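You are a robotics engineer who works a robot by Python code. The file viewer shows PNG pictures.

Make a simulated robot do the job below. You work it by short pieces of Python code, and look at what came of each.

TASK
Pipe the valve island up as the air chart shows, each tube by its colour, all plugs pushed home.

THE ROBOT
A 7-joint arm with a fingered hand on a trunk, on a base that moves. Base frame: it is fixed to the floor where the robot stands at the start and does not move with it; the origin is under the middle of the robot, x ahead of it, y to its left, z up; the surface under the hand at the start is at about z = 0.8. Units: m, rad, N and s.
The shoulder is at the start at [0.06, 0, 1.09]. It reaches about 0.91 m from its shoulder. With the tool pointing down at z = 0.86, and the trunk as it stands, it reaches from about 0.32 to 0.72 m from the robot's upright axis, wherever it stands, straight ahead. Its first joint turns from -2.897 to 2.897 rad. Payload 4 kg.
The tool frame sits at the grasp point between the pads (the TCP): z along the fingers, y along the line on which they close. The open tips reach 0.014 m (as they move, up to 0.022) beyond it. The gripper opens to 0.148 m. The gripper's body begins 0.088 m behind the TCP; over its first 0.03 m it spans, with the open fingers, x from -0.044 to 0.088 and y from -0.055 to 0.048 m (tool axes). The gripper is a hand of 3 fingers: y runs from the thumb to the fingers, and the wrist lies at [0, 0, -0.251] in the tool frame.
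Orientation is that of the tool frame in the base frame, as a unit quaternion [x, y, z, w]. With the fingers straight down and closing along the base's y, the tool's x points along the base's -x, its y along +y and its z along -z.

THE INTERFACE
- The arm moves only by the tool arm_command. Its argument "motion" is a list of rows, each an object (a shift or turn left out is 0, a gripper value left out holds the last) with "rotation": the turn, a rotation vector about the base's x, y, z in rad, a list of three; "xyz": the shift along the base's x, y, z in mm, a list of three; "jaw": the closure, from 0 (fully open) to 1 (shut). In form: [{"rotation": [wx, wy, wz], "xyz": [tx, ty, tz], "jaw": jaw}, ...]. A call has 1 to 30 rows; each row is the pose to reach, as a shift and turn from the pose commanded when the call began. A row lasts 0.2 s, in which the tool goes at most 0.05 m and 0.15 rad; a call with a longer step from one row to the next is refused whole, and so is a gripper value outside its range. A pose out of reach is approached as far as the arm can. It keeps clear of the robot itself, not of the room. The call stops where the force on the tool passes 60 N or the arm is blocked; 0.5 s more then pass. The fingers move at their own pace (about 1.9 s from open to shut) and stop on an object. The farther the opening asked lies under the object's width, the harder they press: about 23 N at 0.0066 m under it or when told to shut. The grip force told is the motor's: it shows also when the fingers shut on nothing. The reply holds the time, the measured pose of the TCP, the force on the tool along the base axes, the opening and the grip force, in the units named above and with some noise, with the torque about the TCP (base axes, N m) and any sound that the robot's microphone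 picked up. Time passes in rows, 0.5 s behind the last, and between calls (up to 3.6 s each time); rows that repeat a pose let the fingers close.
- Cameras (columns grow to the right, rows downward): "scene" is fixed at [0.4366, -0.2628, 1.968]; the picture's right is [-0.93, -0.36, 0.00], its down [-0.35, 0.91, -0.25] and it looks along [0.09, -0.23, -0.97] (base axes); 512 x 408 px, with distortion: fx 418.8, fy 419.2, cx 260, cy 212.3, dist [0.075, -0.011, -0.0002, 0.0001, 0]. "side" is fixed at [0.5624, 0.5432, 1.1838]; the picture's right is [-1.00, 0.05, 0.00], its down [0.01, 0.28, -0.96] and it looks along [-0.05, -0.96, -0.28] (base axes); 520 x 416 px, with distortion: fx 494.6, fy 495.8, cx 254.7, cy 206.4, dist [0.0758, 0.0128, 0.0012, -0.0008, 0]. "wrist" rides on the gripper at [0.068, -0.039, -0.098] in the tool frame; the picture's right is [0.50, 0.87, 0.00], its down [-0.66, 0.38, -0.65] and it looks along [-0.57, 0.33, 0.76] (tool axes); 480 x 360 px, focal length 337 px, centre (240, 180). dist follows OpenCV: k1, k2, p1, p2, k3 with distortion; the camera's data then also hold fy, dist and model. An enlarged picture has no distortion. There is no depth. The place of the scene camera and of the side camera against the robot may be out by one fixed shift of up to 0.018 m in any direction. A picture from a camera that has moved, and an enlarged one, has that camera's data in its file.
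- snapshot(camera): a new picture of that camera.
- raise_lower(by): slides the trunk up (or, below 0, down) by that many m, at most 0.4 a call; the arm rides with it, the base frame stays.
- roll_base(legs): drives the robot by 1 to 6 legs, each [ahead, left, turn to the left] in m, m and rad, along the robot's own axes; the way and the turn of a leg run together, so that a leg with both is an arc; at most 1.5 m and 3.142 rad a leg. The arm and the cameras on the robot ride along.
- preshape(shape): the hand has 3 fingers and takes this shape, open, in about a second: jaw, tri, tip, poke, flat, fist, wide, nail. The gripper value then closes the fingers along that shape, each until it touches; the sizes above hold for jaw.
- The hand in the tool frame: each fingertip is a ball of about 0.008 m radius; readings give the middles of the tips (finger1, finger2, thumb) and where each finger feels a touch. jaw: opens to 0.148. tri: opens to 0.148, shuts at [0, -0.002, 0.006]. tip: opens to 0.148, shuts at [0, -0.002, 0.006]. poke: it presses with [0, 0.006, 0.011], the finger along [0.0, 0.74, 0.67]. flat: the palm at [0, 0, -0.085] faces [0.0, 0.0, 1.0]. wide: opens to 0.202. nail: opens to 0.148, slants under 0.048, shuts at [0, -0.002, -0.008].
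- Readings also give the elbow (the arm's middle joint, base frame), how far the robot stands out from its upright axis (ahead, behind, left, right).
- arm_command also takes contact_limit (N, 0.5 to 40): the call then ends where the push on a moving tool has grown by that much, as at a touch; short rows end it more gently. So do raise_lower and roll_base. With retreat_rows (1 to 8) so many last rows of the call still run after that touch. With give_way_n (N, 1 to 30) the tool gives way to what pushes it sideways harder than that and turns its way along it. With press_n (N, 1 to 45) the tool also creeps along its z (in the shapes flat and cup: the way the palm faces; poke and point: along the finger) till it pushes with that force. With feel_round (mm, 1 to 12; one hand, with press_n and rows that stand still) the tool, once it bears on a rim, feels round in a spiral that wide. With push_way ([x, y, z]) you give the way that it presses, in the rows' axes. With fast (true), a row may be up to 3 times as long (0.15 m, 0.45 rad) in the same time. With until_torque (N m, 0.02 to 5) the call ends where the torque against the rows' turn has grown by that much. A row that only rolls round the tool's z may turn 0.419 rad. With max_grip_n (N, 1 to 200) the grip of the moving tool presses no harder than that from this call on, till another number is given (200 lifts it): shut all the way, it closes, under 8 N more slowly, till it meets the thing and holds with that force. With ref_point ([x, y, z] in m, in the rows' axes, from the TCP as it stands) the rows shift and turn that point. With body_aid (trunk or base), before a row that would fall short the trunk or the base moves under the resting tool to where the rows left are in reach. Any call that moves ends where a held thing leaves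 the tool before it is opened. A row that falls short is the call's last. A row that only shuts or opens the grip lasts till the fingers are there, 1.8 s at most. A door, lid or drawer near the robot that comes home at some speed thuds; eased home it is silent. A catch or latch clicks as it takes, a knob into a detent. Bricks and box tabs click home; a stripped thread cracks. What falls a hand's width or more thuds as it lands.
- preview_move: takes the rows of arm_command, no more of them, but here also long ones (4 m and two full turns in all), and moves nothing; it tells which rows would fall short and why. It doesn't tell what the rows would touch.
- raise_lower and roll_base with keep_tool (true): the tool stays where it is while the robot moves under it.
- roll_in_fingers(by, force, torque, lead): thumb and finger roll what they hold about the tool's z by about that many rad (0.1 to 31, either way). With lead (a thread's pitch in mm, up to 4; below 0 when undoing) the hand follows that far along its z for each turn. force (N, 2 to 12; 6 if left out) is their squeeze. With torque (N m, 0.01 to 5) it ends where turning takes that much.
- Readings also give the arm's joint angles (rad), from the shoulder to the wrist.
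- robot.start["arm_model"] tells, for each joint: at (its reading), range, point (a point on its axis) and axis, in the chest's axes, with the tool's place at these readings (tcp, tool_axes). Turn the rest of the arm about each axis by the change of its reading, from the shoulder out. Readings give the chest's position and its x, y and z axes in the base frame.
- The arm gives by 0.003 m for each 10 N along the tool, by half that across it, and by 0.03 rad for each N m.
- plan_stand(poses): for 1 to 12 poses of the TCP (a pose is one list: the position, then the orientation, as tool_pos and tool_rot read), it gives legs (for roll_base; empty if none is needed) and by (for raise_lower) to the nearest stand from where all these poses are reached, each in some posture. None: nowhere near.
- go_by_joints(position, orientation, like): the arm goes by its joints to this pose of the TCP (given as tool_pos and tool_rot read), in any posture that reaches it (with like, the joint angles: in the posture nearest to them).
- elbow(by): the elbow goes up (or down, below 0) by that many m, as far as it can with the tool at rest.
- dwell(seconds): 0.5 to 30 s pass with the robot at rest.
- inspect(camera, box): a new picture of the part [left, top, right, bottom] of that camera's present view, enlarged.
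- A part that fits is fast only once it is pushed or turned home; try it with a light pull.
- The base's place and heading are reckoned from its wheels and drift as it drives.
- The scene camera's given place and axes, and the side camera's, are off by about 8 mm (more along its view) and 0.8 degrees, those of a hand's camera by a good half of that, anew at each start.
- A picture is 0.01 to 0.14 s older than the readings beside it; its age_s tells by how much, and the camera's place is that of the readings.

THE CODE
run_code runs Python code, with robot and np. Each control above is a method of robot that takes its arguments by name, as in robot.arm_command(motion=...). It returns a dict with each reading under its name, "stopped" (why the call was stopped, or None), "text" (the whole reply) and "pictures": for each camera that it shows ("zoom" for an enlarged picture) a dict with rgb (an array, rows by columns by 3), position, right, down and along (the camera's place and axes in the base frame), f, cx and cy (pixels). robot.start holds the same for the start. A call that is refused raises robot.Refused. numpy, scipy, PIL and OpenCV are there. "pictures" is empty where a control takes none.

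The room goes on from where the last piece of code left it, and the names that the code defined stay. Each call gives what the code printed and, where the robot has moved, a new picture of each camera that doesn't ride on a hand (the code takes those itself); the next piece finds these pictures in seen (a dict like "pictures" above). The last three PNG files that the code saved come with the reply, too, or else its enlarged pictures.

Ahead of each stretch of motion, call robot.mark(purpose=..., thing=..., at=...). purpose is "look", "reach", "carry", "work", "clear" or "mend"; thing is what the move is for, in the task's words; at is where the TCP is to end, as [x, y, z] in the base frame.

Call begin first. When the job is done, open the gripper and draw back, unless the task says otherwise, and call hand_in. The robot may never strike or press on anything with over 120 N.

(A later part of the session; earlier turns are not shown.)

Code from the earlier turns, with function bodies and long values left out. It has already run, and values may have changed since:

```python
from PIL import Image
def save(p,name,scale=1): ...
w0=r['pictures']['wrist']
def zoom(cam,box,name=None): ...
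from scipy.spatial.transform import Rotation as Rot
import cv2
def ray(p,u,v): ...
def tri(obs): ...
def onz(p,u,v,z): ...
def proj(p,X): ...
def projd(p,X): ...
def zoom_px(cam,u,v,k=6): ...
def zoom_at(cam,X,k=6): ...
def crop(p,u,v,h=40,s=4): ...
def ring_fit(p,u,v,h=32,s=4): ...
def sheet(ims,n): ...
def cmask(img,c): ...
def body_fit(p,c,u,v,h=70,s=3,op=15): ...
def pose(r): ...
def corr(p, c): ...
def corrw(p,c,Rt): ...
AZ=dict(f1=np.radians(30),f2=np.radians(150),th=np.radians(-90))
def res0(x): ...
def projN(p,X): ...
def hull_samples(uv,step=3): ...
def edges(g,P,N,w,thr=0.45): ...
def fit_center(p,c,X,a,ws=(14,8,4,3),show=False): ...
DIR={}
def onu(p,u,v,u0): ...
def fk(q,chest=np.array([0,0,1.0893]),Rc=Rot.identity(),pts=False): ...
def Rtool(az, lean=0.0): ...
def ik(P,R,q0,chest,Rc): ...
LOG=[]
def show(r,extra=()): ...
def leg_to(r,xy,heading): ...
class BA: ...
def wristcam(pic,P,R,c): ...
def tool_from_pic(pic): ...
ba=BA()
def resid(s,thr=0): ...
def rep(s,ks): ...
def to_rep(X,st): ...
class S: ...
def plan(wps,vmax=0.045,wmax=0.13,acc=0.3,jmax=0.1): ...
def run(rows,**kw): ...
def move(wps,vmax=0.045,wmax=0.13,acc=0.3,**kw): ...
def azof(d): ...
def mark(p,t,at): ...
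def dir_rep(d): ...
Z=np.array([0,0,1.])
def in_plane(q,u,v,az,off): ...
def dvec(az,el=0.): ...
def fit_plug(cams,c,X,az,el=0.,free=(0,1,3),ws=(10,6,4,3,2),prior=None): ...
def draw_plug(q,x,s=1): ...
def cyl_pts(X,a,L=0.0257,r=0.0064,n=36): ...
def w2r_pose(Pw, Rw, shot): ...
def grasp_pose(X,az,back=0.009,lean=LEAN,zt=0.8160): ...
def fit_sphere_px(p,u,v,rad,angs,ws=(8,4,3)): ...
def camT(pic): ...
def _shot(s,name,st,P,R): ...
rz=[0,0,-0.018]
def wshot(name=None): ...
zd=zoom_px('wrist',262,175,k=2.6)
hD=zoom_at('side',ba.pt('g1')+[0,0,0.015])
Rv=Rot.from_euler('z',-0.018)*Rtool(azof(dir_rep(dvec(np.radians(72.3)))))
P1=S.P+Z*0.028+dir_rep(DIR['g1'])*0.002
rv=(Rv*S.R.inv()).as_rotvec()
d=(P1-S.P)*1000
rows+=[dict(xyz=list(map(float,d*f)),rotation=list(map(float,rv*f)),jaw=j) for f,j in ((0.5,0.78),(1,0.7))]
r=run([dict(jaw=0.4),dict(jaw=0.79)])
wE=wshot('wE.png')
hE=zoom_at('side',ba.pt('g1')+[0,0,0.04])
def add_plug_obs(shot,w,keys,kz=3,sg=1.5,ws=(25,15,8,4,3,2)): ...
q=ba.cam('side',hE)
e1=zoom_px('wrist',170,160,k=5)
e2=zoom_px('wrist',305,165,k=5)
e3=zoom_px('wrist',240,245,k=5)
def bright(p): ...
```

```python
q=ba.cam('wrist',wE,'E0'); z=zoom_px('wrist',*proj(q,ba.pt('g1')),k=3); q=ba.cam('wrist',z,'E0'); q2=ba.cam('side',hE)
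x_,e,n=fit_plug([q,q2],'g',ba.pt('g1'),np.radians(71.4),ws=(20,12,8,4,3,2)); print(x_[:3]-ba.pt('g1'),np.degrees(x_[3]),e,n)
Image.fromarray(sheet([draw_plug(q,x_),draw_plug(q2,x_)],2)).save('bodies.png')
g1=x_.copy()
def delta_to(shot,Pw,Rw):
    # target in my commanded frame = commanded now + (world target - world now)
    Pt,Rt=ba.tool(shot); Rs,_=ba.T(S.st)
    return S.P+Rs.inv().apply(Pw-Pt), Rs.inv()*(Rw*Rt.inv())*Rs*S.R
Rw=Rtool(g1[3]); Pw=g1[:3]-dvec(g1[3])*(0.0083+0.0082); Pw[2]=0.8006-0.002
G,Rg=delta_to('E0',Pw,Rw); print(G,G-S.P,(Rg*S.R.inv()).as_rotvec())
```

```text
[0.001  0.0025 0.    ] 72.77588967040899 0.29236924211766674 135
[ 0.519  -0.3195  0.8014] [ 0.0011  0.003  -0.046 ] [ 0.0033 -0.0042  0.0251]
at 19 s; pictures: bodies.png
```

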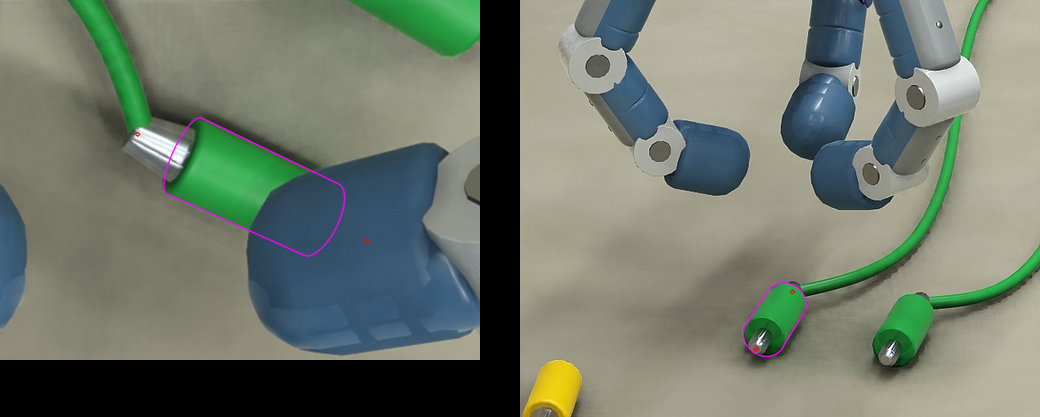

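```python
Rw=Rtool(g1[3]); Pw=g1[:3]-dvec(g1[3])*(0.0080+0.0088); Pw[2]=0.8006+0.0125
G,Rg=delta_to('E0',Pw,Rw); print(G,G-S.P)
mark('mend','green tube plug',G)
r=robot.preshape(shape='jaw'); LOG.append(r); S.jaw=0.
rv=(Rg*S.R.inv()).as_rotvec(); d=(G-S.P)*1000
def row(d=(0,0,0),rv=(0,0,0),jaw=None):
    q=dict(xyz=[float(a) for a in d],rotation=[float(a) for a in rv])
    if jaw is not None: q['jaw']=float(jaw)
    return q
rows=[row(d*[f,f,0.2*f],rv*f,0.81*f) for f in np.linspace(1/8,1,8)]+[row(d*[1,1,f],rv,0.81) for f in (0.3,0.45,0.6,0.72,0.84,0.92,1.0)]
r=run(rows,contact_limit=3); print(r['text'])
wF=wshot('wF.png'); hF=zoom_at('side',ba.pt('g1')+[0,0,0.015]); save(hF,'hC.png',2)
```

```text
[ 0.519  -0.3198  0.8159] [ 0.0011  0.0027 -0.0315]
time: 23.7
tool_pos: [0.5212, -0.3198, 0.815]
tool_rot: [0.153, 0.988, 0.001, 0.004]
ft_force: [1.0, 0.3, 2.0]
ft_torque: [-0.03, 0.03, 0.01]
width: 0.0268
gripper_force: 0.0
shape: jaw
fingertips: [[0.0191, 0.0109, 0.0065], [-0.0193, 0.0108, 0.0062], [0.0004, -0.0211, 0.0058]]
touch: [[0.0186, 0.0078, 0.0148], -, [0.0028, -0.0233, 0.015]]
joint angles: [-1.159, 0.972, -0.674, 1.585, 0.754, 0.852, -1.461]
elbow: [0.2569, -0.2928, 1.255]
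joints allow a turn about the tool's z of: [4.712, -2.793]
trunk travel left (down, up): [-0.526, 0.064]
robot x, y, heading: [-0.0257, -0.4607, -0.393]
stands out: [0.51, 0.313, 0.385, 0.299]
chest position: [-0.0261, -0.4593, 1.0901]
chest axes: [[0.9259, -0.3776, 0.0], [0.3776, 0.9259, -0.0001], [0.0, 0.0001, 1.0]]
stopped in row 15: the force on the tool changed by as much as was asked; the commanded pose now lies on the row's line, as far along as the tool got
at 24 s; pictures: scene, side, wF.png, hC.png
```

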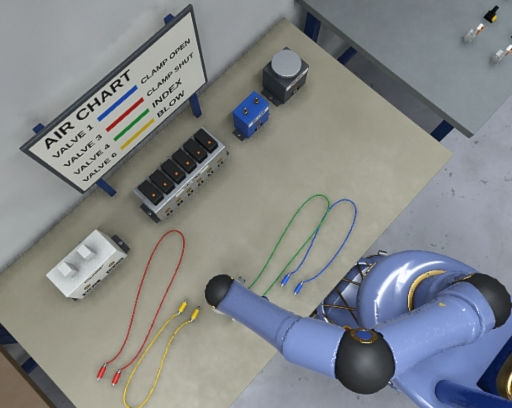

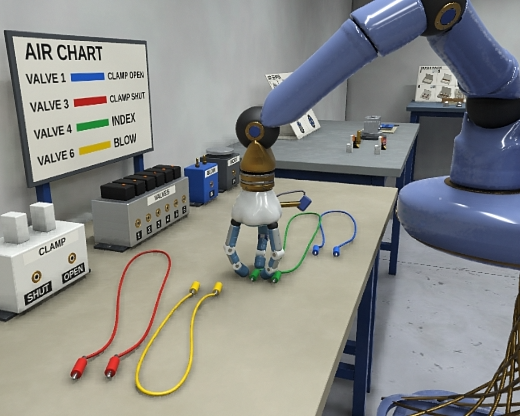

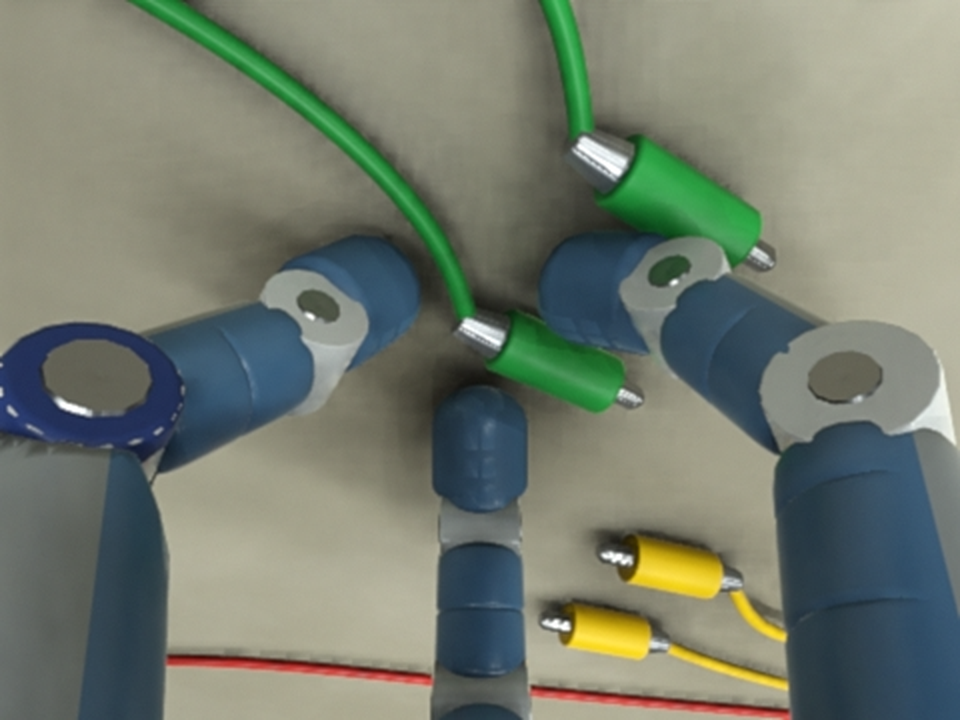

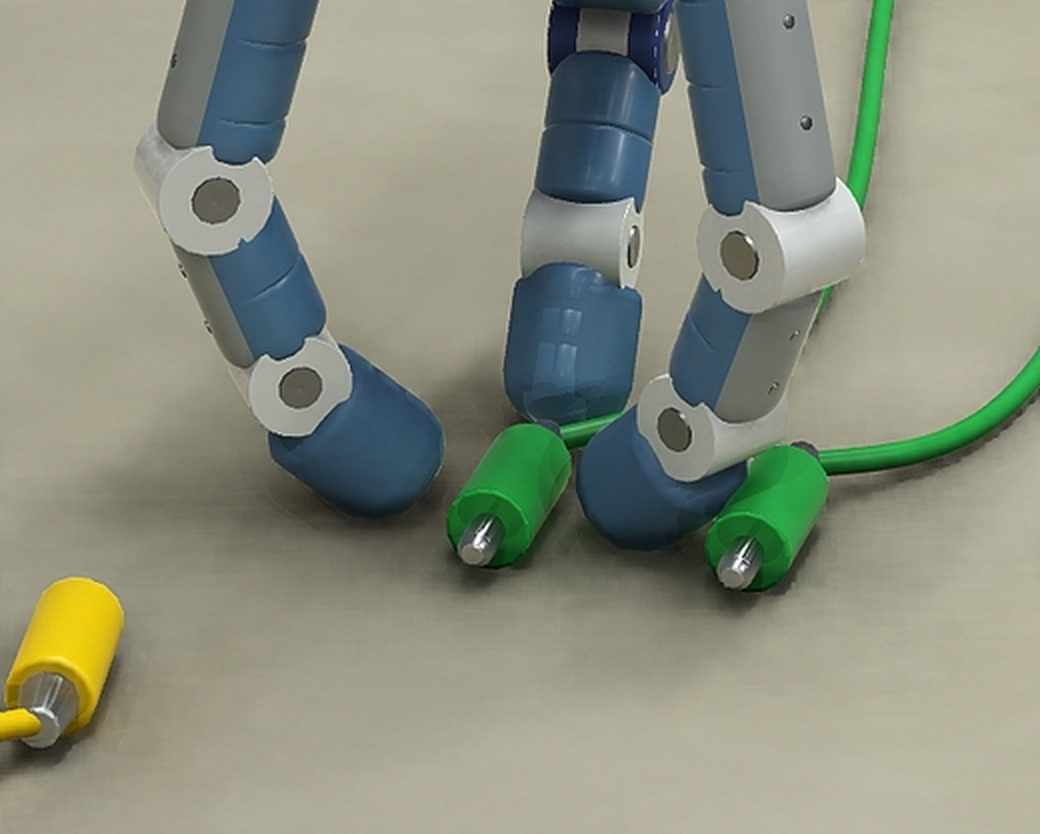

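```python
ba.shot('F0','A',*tool_from_pic(wF)); add_plug_obs('F0',wF,('g2','y1','y2')); print(ba.solve(free=['n_F0']),ba.p['n_F0'])
q=ba.cam('wrist',wF,'F0'); z=zoom_px('wrist',*proj(q,g1[:3]),k=3); q=ba.cam('wrist',z,'F0')
x_,e,n=fit_plug([q],'g',g1[:3],g1[3],ws=(20,12,8,4,3,2)); print(x_[:3]-g1[:3],np.degrees(x_[3]),e,n)
Pt,Rt=ba.tool('F0'); print(Pt,Rt.as_matrix()[:,2],'in tool',Rt.inv().apply(x_[:3]-Pt)*1000,Rt.inv().apply(dvec(x_[3])))
```

```text
g2 [0.001 0.001 0.   ] 71.7 0.18 138
y1 [0.0011 0.0009 0.    ] -97.6 0.58 102
y2 [0.0011 0.001  0.    ] -97.5 0.48 104
(np.float64(18.276121474435826), 225) [-0.0009 -0.0008 -0.0002  0.0001 -0.0004  0.0002]
[ 0.0002 -0.0001  0.    ] 73.47526451956884 0.16720072620722704 100
[ 0.5188 -0.3025  0.8146] [ 0.006  -0.0023 -1.    ] in tool [ 0.6171 17.2069  7.5105] [ 0.0109  0.9999 -0.0005]
at 24 s; pictures: 115_zoom.png, 116_zoom.png, 117_zoom.png
```

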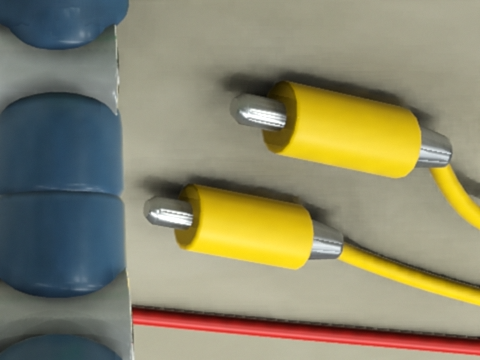

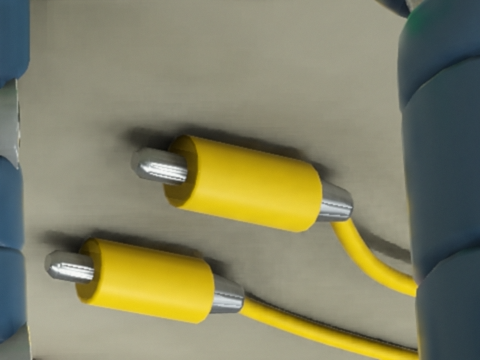

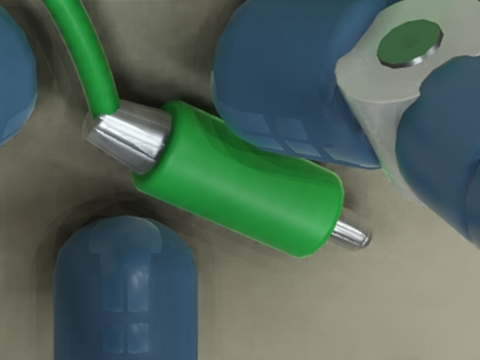

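```python
mark('mend','green tube plug',S.P)
r=run([row(jaw=0.86),row(jaw=0.905)],max_grip_n=7); print(r['text'])
def inhand(c='g',x0=(0,0.0172,0.0075,np.pi/2,0),free=(0,1,3),extra=(),k=3,ws=(20,12,8,4,3,2),prior=None):
    q0=camT(w0); u,v=proj(q0,np.array(x0[:3])); z=zoom_px('wrist',u,v,k=k); q=camT(z)
    x_,e,n=fit_plug([q]+list(extra),c,np.array(x0[:3]),x0[3],x0[4],free=free,ws=ws,prior=prior); print('in hand',x_[:3]*1000,np.degrees(x_[3:]),round(e,2),n)
    return x_,q
x_,q=inhand(); hG=zoom_at('side',ba.pt('g1')+[0,0,0.015])
Image.fromarray(sheet([draw_plug(q,x_,2),cv2.resize(np.asarray(hG['rgb']),None,fx=1.7,fy=1.7,interpolation=cv2.INTER_CUBIC)],2)).save('g.png')
```

```text
time: 24.9
tool_pos: [0.5204, -0.3192, 0.8139]
tool_rot: [0.153, 0.988, 0.002, 0.004]
ft_force: [-0.9, 0.8, 0.7]
mean force: [0.03, 0.3, 1.26]
ft_torque: [-0.01, -0.03, 0.04]
width: 0.0194
gripper_force: 6.7
shape: jaw
fingertips: [[0.0099, 0.0057, 0.0038], [-0.0122, 0.006, 0.0041], [-0.0001, -0.0126, 0.0042]]
touch: [[0.0061, 0.0055, 0.0057], [-0.0055, 0.0061, 0.0059], [0.0002, -0.006, 0.0055]]
joint angles: [-1.159, 0.972, -0.674, 1.587, 0.754, 0.85, -1.463]
elbow: [0.2569, -0.2928, 1.255]
joints allow a turn about the tool's z of: [4.712, -2.793]
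trunk travel left (down, up): [-0.526, 0.064]
robot x, y, heading: [-0.0257, -0.4607, -0.393]
stands out: [0.507, 0.313, 0.385, 0.299]
chest position: [-0.026, -0.4593, 1.0901]
chest axes: [[0.9259, -0.3777, 0.0], [0.3777, 0.9259, -0.0002], [0.0001, 0.0002, 1.0]]
stopped in row 2: the held thing left the tool; the commanded pose is now the measured one
in hand [-1.1168 16.4137  7.5   ] [99.1621  0.    ] 0.48 39
at 25 s; pictures: scene, side, g.png
```

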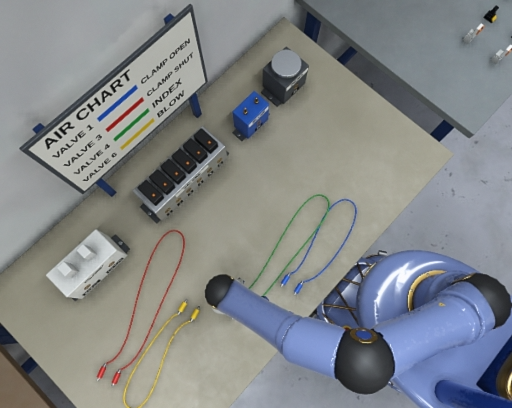

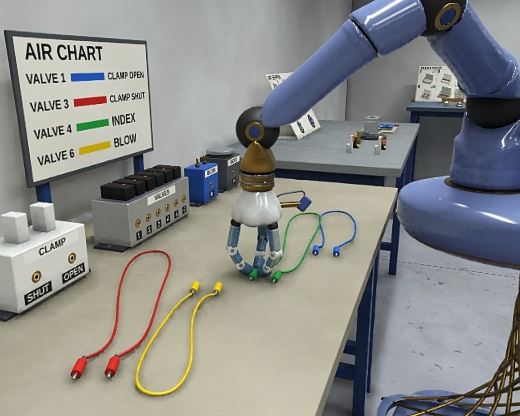

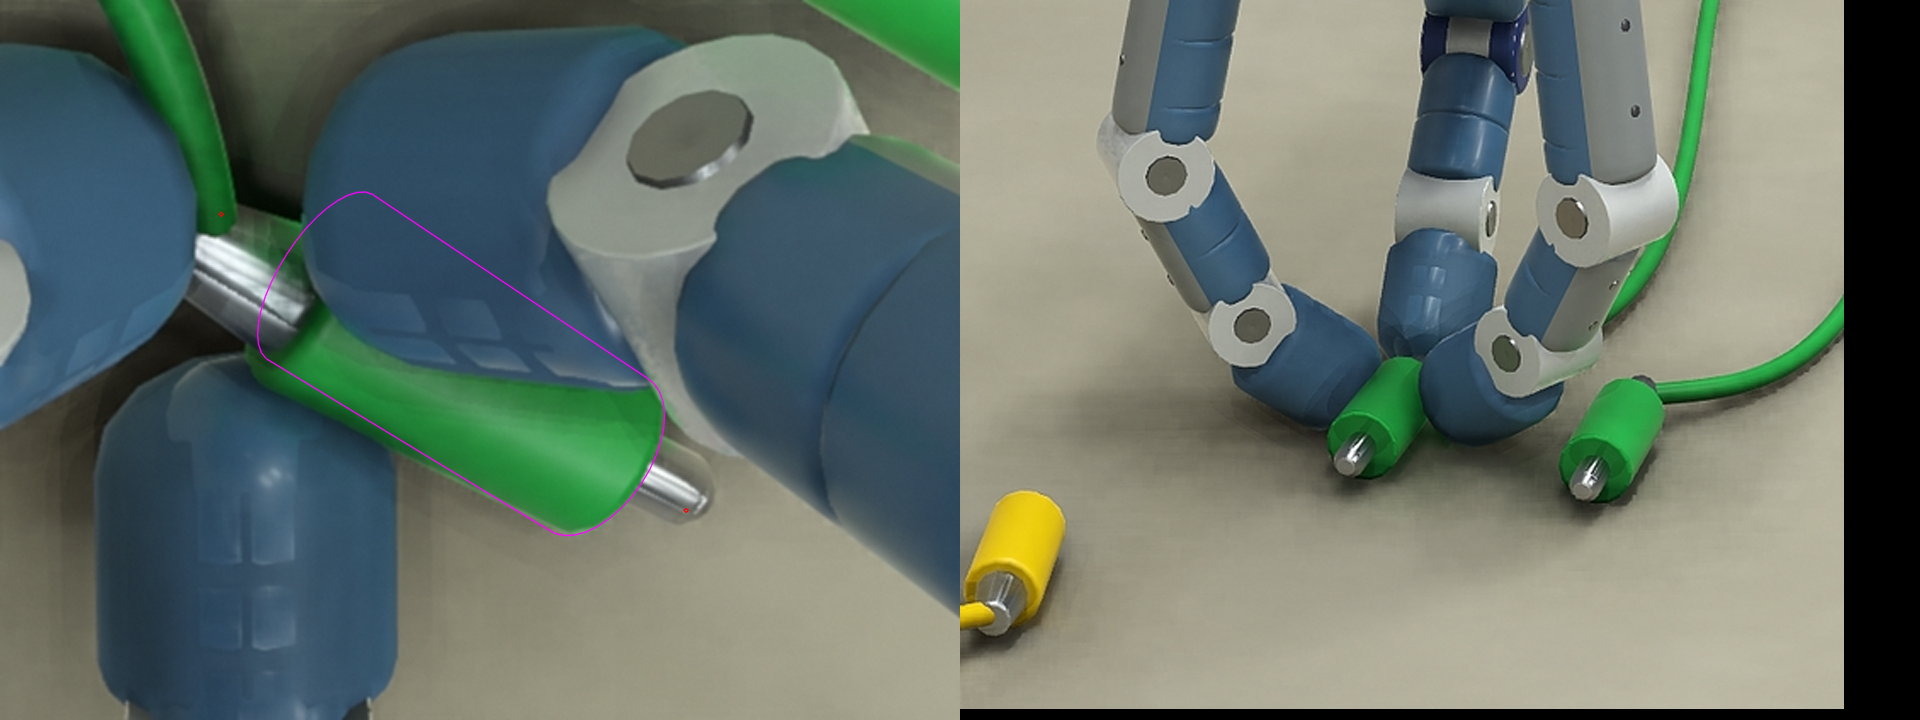

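```python
mark('carry','green tube plug',S.P+Z*0.016)
r=run([row([0,0,4]),row([0,0,10]),row([0,0,16])]); print(r['text'])
wH=wshot(); x_,q=inhand(); hG=zoom_at('side',ba.pt('g1')+[0,0,0.025])
Image.fromarray(sheet([draw_plug(q,x_,2),cv2.resize(np.asarray(hG['rgb']),None,fx=1.7,fy=1.7,interpolation=cv2.INTER_CUBIC)],2)).save('g.png')
```

```text
time: 26.1
tool_pos: [0.5194, -0.321, 0.8307]
tool_rot: [0.153, 0.988, 0.002, 0.004]
ft_force: [0.7, 0.2, -0.1]
ft_torque: [-0.01, 0.03, 0.0]
width: 0.0142
gripper_force: 4.8
shape: jaw
fingertips: [[0.0099, 0.0033, 0.0044], [-0.0117, 0.0041, 0.0051], [-0.0001, -0.0089, 0.0023]]
touch: [[0.0061, 0.0064, 0.0123], [-0.0061, 0.0062, 0.0121], -]
joint angles: [-1.168, 0.939, -0.688, 1.592, 0.731, 0.873, -1.45]
elbow: [0.2521, -0.2973, 1.2666]
joints allow a turn about the tool's z of: [4.712, -2.793]
trunk travel left (down, up): [-0.526, 0.064]
robot x, y, heading: [-0.0257, -0.4607, -0.393]
stands out: [0.505, 0.313, 0.384, 0.299]
chest position: [-0.026, -0.4593, 1.0901]
chest axes: [[0.9259, -0.3777, 0.0], [0.3777, 0.9259, -0.0002], [0.0001, 0.0001, 1.0]]
in hand [14.6434 15.0869  7.5   ] [68.7393  0.    ] 0.0 1
at 27 s; pictures: scene, side, g.png
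```

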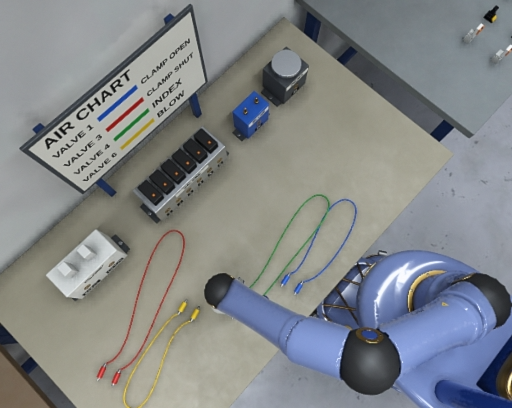

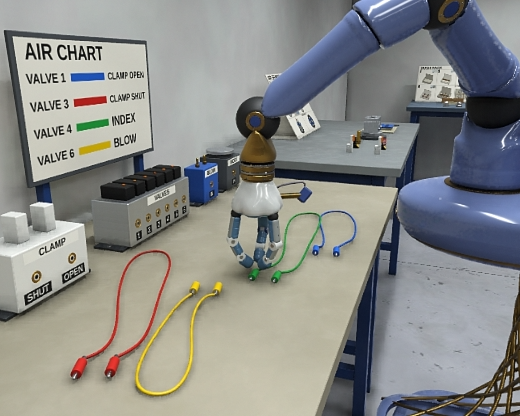

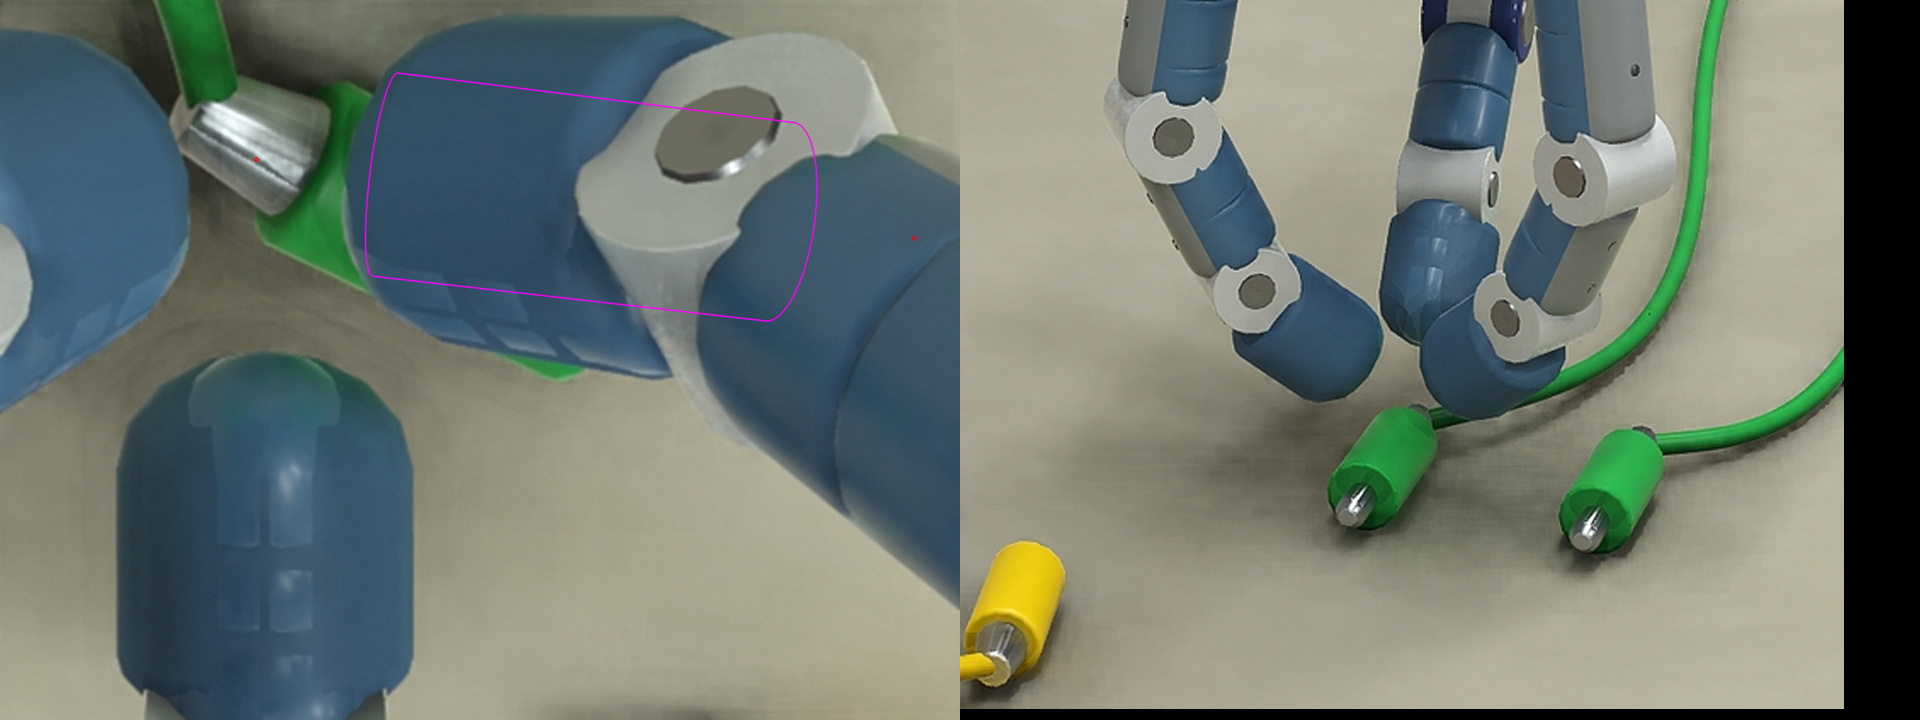

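```python
wH=wshot(); ba.shot('H0','A',*tool_from_pic(wH)); add_plug_obs('H0',wH,('g2','y1','y2')); print(ba.solve(free=['n_H0']),ba.p['n_H0'])
q=ba.cam('wrist',wH,'H0'); z=zoom_px('wrist',*proj(q,g1[:3]),k=3); q=ba.cam('wrist',z,'H0'); hH=zoom_at('side',ba.pt('g1')+[0,0,0.015]); q2=ba.cam('side',hH)
x_,e,n=fit_plug([q,q2],'g',g1[:3],g1[3],ws=(20,12,8,4,3,2)); print(x_[:3]-g1[:3],np.degrees(x_[3]),e,n)
Image.fromarray(sheet([draw_plug(q,x_),draw_plug(q2,x_)],2)).save('bodies.png')
print(ba.tool('H0')[0],S.P, (ba.pt('g2')-x_[:3])@dvec(x_[3]-np.pi/2),(ba.pt('g2')-x_[:3])@dvec(x_[3]))
```

```text
g2 [ 0.0001 -0.0002  0.    ] 71.5 0.2 172
y1 [ 0.0005 -0.0002  0.    ] -98.1 0.29 101
y2 [ 0.0004 -0.0001  0.    ] -96.7 0.39 107
(np.float64(18.41767606369236), 237) [-0.      0.0003 -0.0002 -0.0001  0.0002  0.0002]
[ 0.0019 -0.0018  0.    ] 70.34497181524287 0.45152906454836755 93
[ 0.5183 -0.3034  0.8306] [ 0.5204 -0.3192  0.8299] -0.041624795182095185 -0.0024053644111163117
at 27 s; pictures: bodies.png
```

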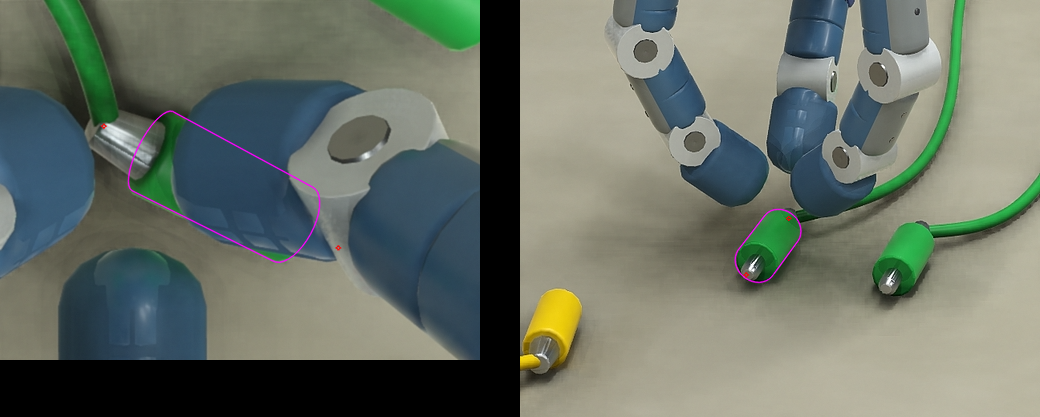

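```python
g1=x_.copy(); g1[3]=np.radians(71.0)
Rw=Rtool(g1[3]); Pw=g1[:3]-dvec(g1[3])*(0.0070+0.0095); Pw[2]=0.8006-0.001
G,Rg=delta_to('H0',Pw,Rw); print(G,G-S.P)
mark('mend','green tube plug',G)
rv=(Rg*S.R.inv()).as_rotvec(); d=(G-S.P)*1000
r=run([row([d[0],d[1],8],rv,0.8)])
r=robot.preshape(shape='nail'); LOG.append(r); S.jaw=0.
dz=(G-S.P)[2]*1000
rows=[row([0,0,0.25*dz*f],jaw=0.82*f) for f in np.linspace(1/8,1,8)]+[row([0,0,dz*f],jaw=0.82) for f in (0.36,0.48,0.6,0.7,0.8,0.87,0.94,1.0)]
r=run(rows,contact_limit=3); print(r['text'])
wI=wshot('wF.png'); hI=zoom_at('side',ba.pt('g1')+[0,0,0.015]); save(hI,'hC.png',2)
```

```text
[ 0.5218 -0.319   0.7989] [ 0.0014  0.0002 -0.031 ]
time: 32.0
tool_pos: [0.5229, -0.3192, 0.8046]
tool_rot: [0.169, 0.986, 0.001, 0.0]
ft_force: [0.4, 0.1, 1.1]
ft_torque: [0.07, 0.06, 0.03]
width: 0.0268
gripper_force: 0.1
shape: nail
fingertips: [[0.0177, 0.0108, -0.0084], [-0.0186, 0.0113, -0.0078], [-0.0007, -0.0207, -0.0078]]
touch: [[0.0397, 0.0206, -0.0072], -, -]
joint angles: [-1.14, 0.991, -0.649, 1.567, 0.745, 0.841, -1.422]
elbow: [0.2632, -0.2936, 1.2503]
joints allow a turn about the tool's z of: [4.712, -2.793]
trunk travel left (down, up): [-0.526, 0.064]
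robot x, y, heading: [-0.0257, -0.4607, -0.393]
stands out: [0.522, 0.313, 0.386, 0.299]
chest position: [-0.026, -0.4593, 1.09]
chest axes: [[0.9259, -0.3777, -0.0001], [0.3777, 0.9259, -0.0002], [0.0001, 0.0001, 1.0]]
stopped in row 16: the force on the tool changed by as much as was asked; the commanded pose now lies on the row's line, as far along as the tool got
at 32 s; pictures: scene, side, wF.png, hC.png
```

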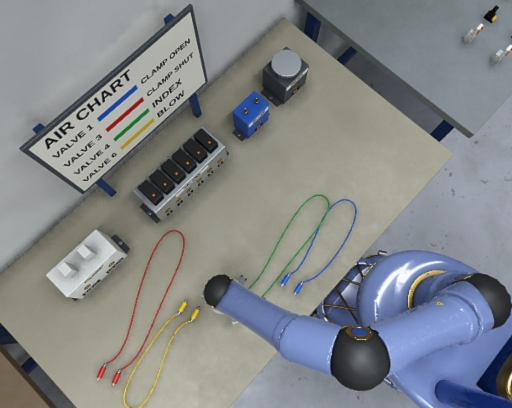

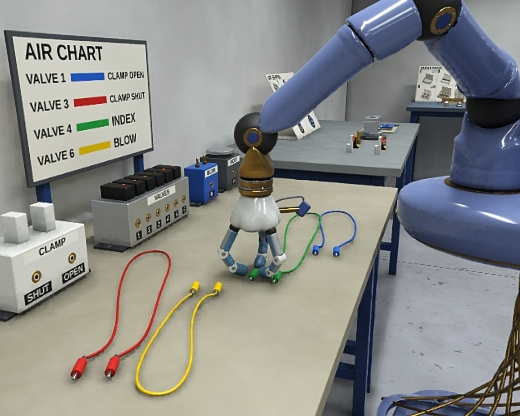

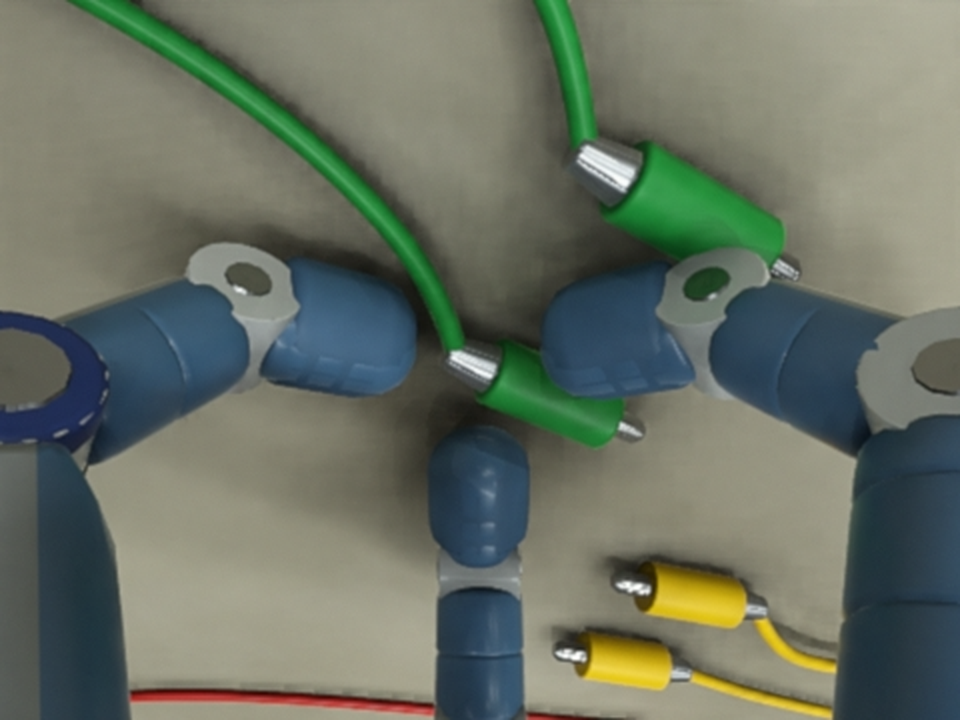

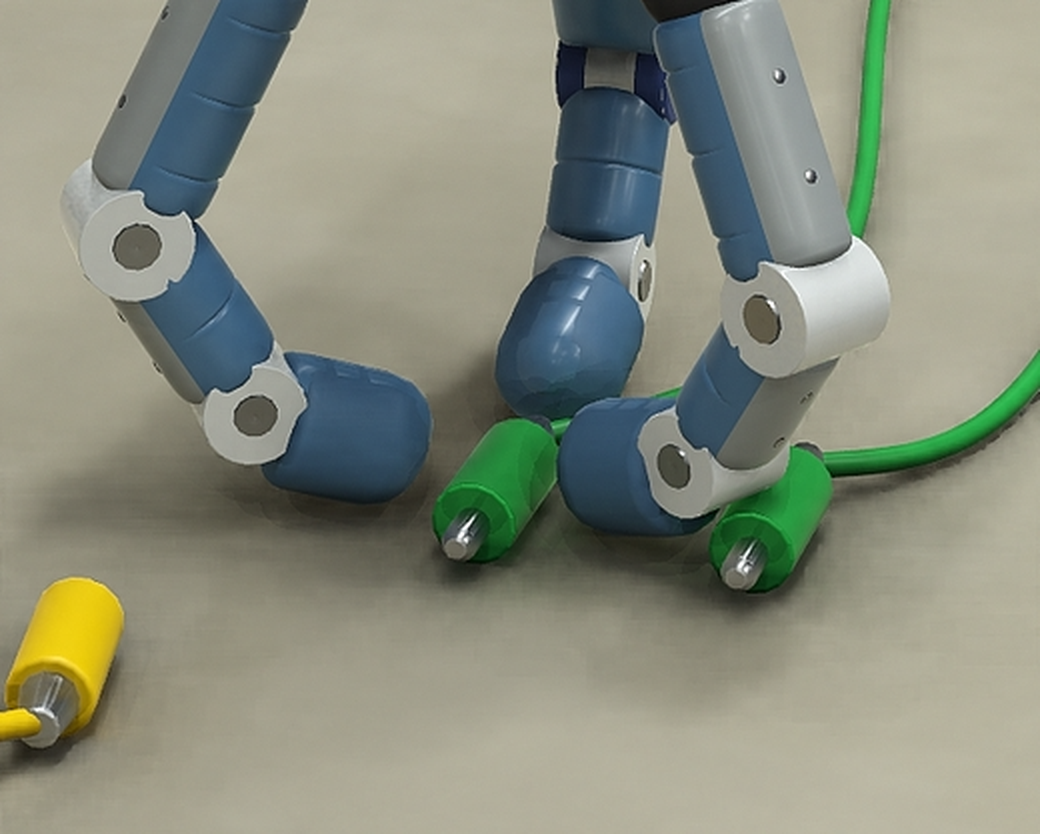

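```python
ba.shot('I0','A',*tool_from_pic(wI)); add_plug_obs('I0',wI,('y1','y2')); print(ba.solve(free=['n_I0']),ba.p['n_I0'])
q=ba.cam('wrist',wI,'I0'); z=zoom_px('wrist',*proj(q,g1[:3]),k=3); q=ba.cam('wrist',z,'I0')
x_,e,n=fit_plug([q,ba.cam('side',hI)],'g',g1[:3],g1[3],ws=(20,12,8,4,3,2)); print(x_[:3]-g1[:3],np.degrees(x_[3]),e,n)
Pt,Rt=ba.tool('I0'); xin=Rt.inv().apply(x_[:3]-Pt); print(Pt,'in tool',xin*1000,Rt.inv().apply(dvec(x_[3])))
mark('mend','green tube plug',S.P)
d=S.R.apply([xin[0]*1000,0,0]); d[2]=0
r=run([row(d,jaw=0.84),row(d,jaw=0.84),row(d,jaw=0.86),row(d,jaw=0.885)],max_grip_n=4,press_n=3); print(r['text'])
def both(name='g.png',uv=(262,195),X=None,k=3):
    z=zoom_px('wrist',*uv,k=k); h=zoom_at('side',X)
    Image.fromarray(sheet([cv2.resize(np.asarray(z['rgb']),None,fx=1.8,fy=1.8,interpolation=cv2.INTER_CUBIC),cv2.resize(np.asarray(h['rgb']),None,fx=1.55,fy=1.55,interpolation=cv2.INTER_CUBIC)],2)).save(name)
    return z,h
zJ,hJ=both(X=ba.pt('g1')+[0,0,0.015])
```

```text
y1 [0.0031 0.0023 0.    ] -97.0 0.38 105
y2 [0.0026 0.0024 0.    ] -98.2 0.19 124
(np.float64(20.133017531522565), 247) [-0.0002 -0.001  -0.0014 -0.0004  0.0004 -0.0003]
[0.0001 0.0001 0.    ] 71.69070358963064 0.2810282745922783 105
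[ 0.5207 -0.302   0.8044] in tool [ 0.5032 15.151  -2.6599] [ 0.0083  1.     -0.0011]
time: 33.5
tool_pos: [0.5222, -0.3193, 0.8025]
tool_rot: [0.168, 0.986, 0.001, 0.002]
ft_force: [0.8, -0.2, 0.1]
mean force: [-0.01, 0.15, 0.08]
ft_torque: [0.01, 0.0, -0.02]
width: 0.0169
gripper_force: 0.0
shape: nail
fingertips: [[0.0139, 0.0085, -0.0087], [-0.0138, 0.0078, -0.0097], [-0.0008, -0.0154, -0.0081]]
joint angles: [-1.138, 0.995, -0.646, 1.569, 0.747, 0.834, -1.424]
elbow: [0.2646, -0.2952, 1.2503]
joints allow a turn about the tool's z of: [4.712, -2.793]
trunk travel left (down, up): [-0.526, 0.064]
robot x, y, heading: [-0.0257, -0.4607, -0.393]
stands out: [0.517, 0.313, 0.386, 0.299]
chest position: [-0.026, -0.4593, 1.09]
chest axes: [[0.9259, -0.3777, 0.0], [0.3777, 0.9259, -0.0002], [0.0001, 0.0002, 1.0]]
at 34 s; pictures: scene, side, g.png
```

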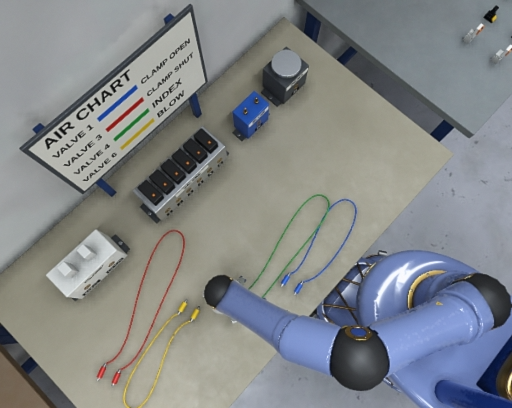

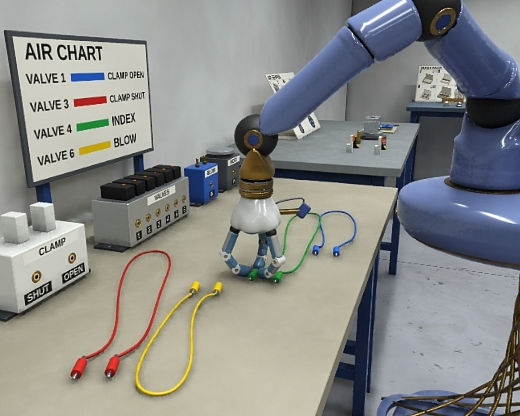

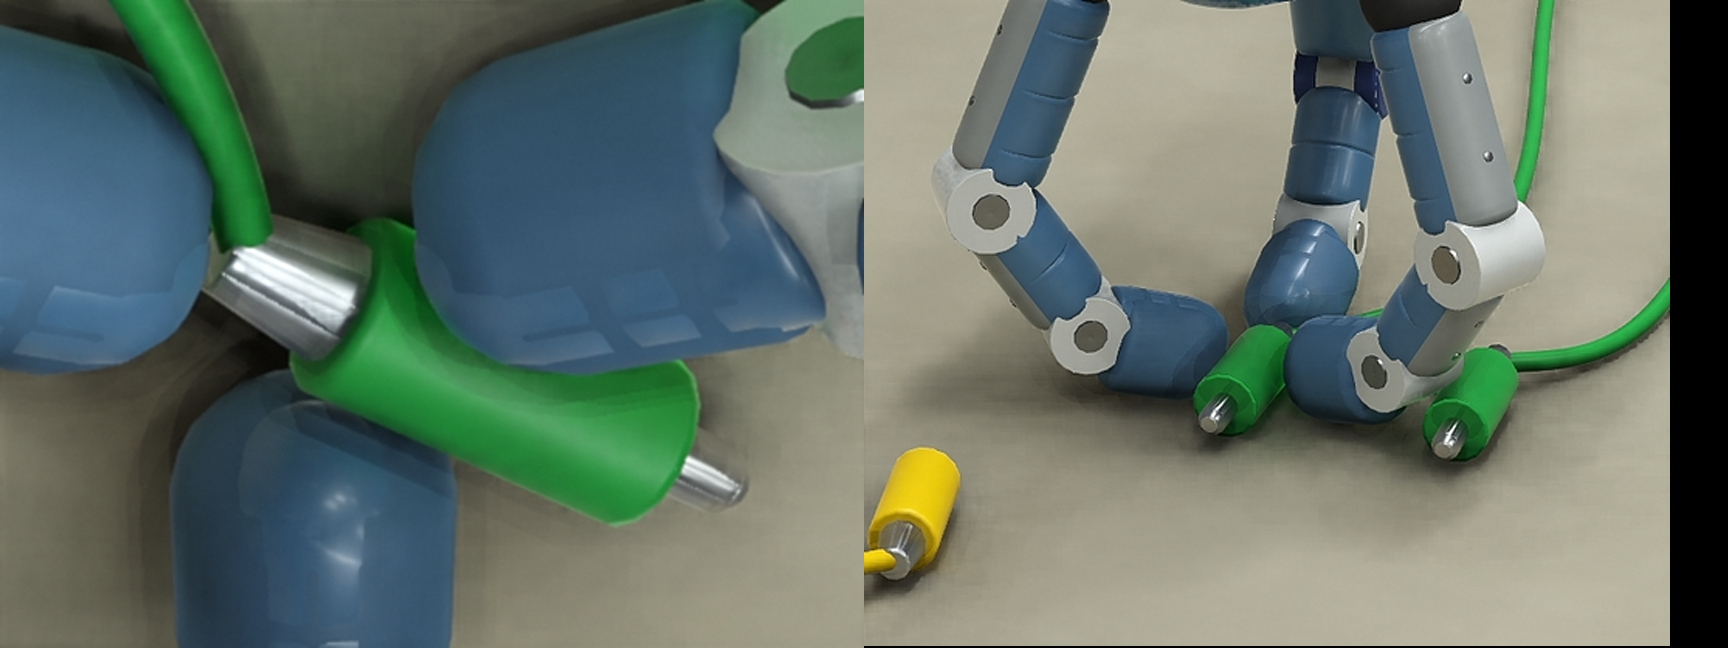

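```python
r=run([row()]*5,press_n=3); print(r['text'])
zJ,hJ=both(X=ba.pt('g1')+[0,0,0.015])
```

```text
time: 35.2
tool_pos: [0.5226, -0.3197, 0.7997]
tool_rot: [0.168, 0.986, 0.001, 0.002]
ft_force: [0.6, 0.3, 4.4]
mean force: [-0.35, -0.04, 1.41]
ft_torque: [0.02, 0.02, 0.03]
width: 0.0178
gripper_force: 0.1
shape: nail
fingertips: [[0.0146, 0.0081, -0.0086], [-0.0138, 0.0078, -0.0079], [-0.0008, -0.0154, -0.0081]]
touch: [[0.0137, 0.0088, -0.0013], [-0.0137, 0.0076, -0.0009], [-0.0006, -0.0145, -0.0009]]
joint angles: [-1.136, 1.0, -0.641, 1.569, 0.749, 0.829, -1.426]
elbow: [0.2617, -0.2952, 1.2485]
joints allow a turn about the tool's z of: [4.712, -2.793]
trunk travel left (down, up): [-0.526, 0.064]
robot x, y, heading: [-0.0257, -0.4608, -0.393]
stands out: [0.517, 0.313, 0.386, 0.299]
chest position: [-0.0262, -0.4593, 1.0901]
chest axes: [[0.9259, -0.3777, 0.0001], [0.3777, 0.9259, 0.0], [-0.0001, 0.0001, 1.0]]
at 35 s; pictures: scene, side, g.png
```

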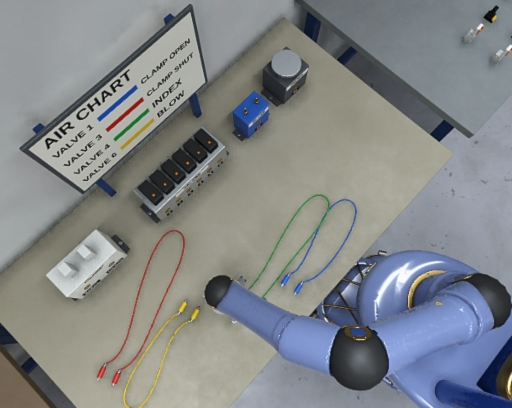

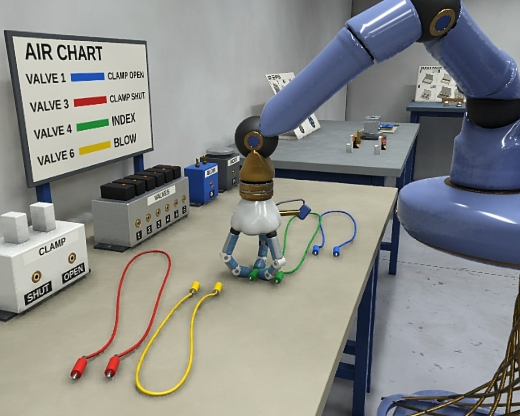

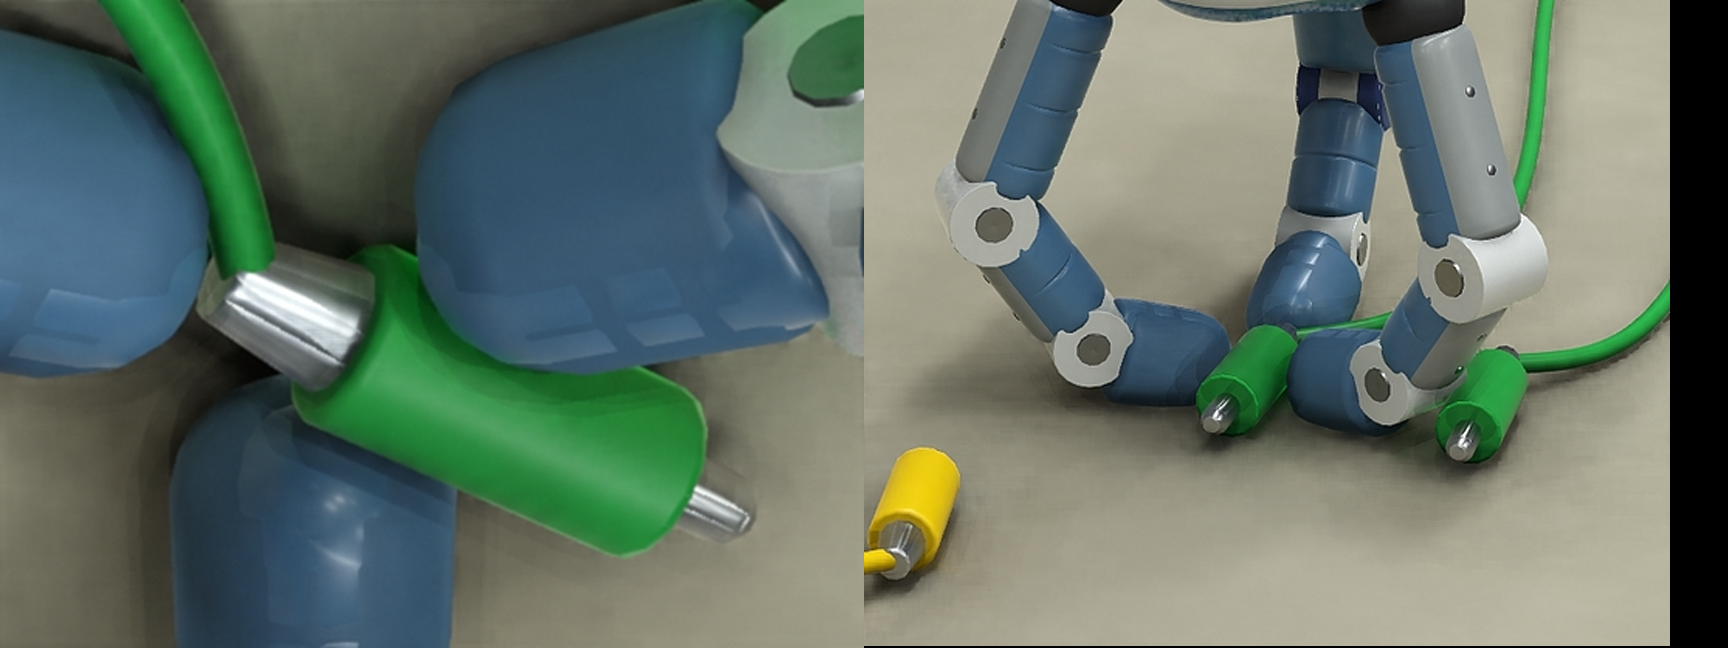

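```python
r=run([row(jaw=0.915),row(jaw=0.915)],press_n=3,max_grip_n=4); print(r['text'])
zJ,hJ=both(X=ba.pt('g1')+[0,0,0.015])
```

```text
time: 36.0
tool_pos: [0.5218, -0.3201, 0.7992]
tool_rot: [0.168, 0.986, 0.001, 0.002]
ft_force: [0.7, -0.5, 0.8]
mean force: [0.05, -0.29, 1.94]
ft_torque: [-0.03, 0.01, 0.02]
width: 0.0161
gripper_force: 3.8
shape: nail
fingertips: [[0.013, 0.0075, -0.0087], [-0.0131, 0.0069, -0.0088], [-0.0001, -0.0142, -0.0092]]
touch: [[0.0071, 0.0057, -0.0078], [-0.0063, 0.0075, -0.0084], [-0.0003, -0.0147, -0.0017]]
joint angles: [-1.136, 1.0, -0.641, 1.569, 0.75, 0.827, -1.426]
elbow: [0.2617, -0.2952, 1.2485]
joints allow a turn about the tool's z of: [4.712, -2.793]
trunk travel left (down, up): [-0.526, 0.064]
robot x, y, heading: [-0.0257, -0.4608, -0.393]
stands out: [0.517, 0.313, 0.386, 0.299]
chest position: [-0.0261, -0.4593, 1.09]
chest axes: [[0.9259, -0.3777, 0.0], [0.3777, 0.9259, -0.0001], [0.0, 0.0001, 1.0]]
at 36 s; pictures: scene, side, g.png
```

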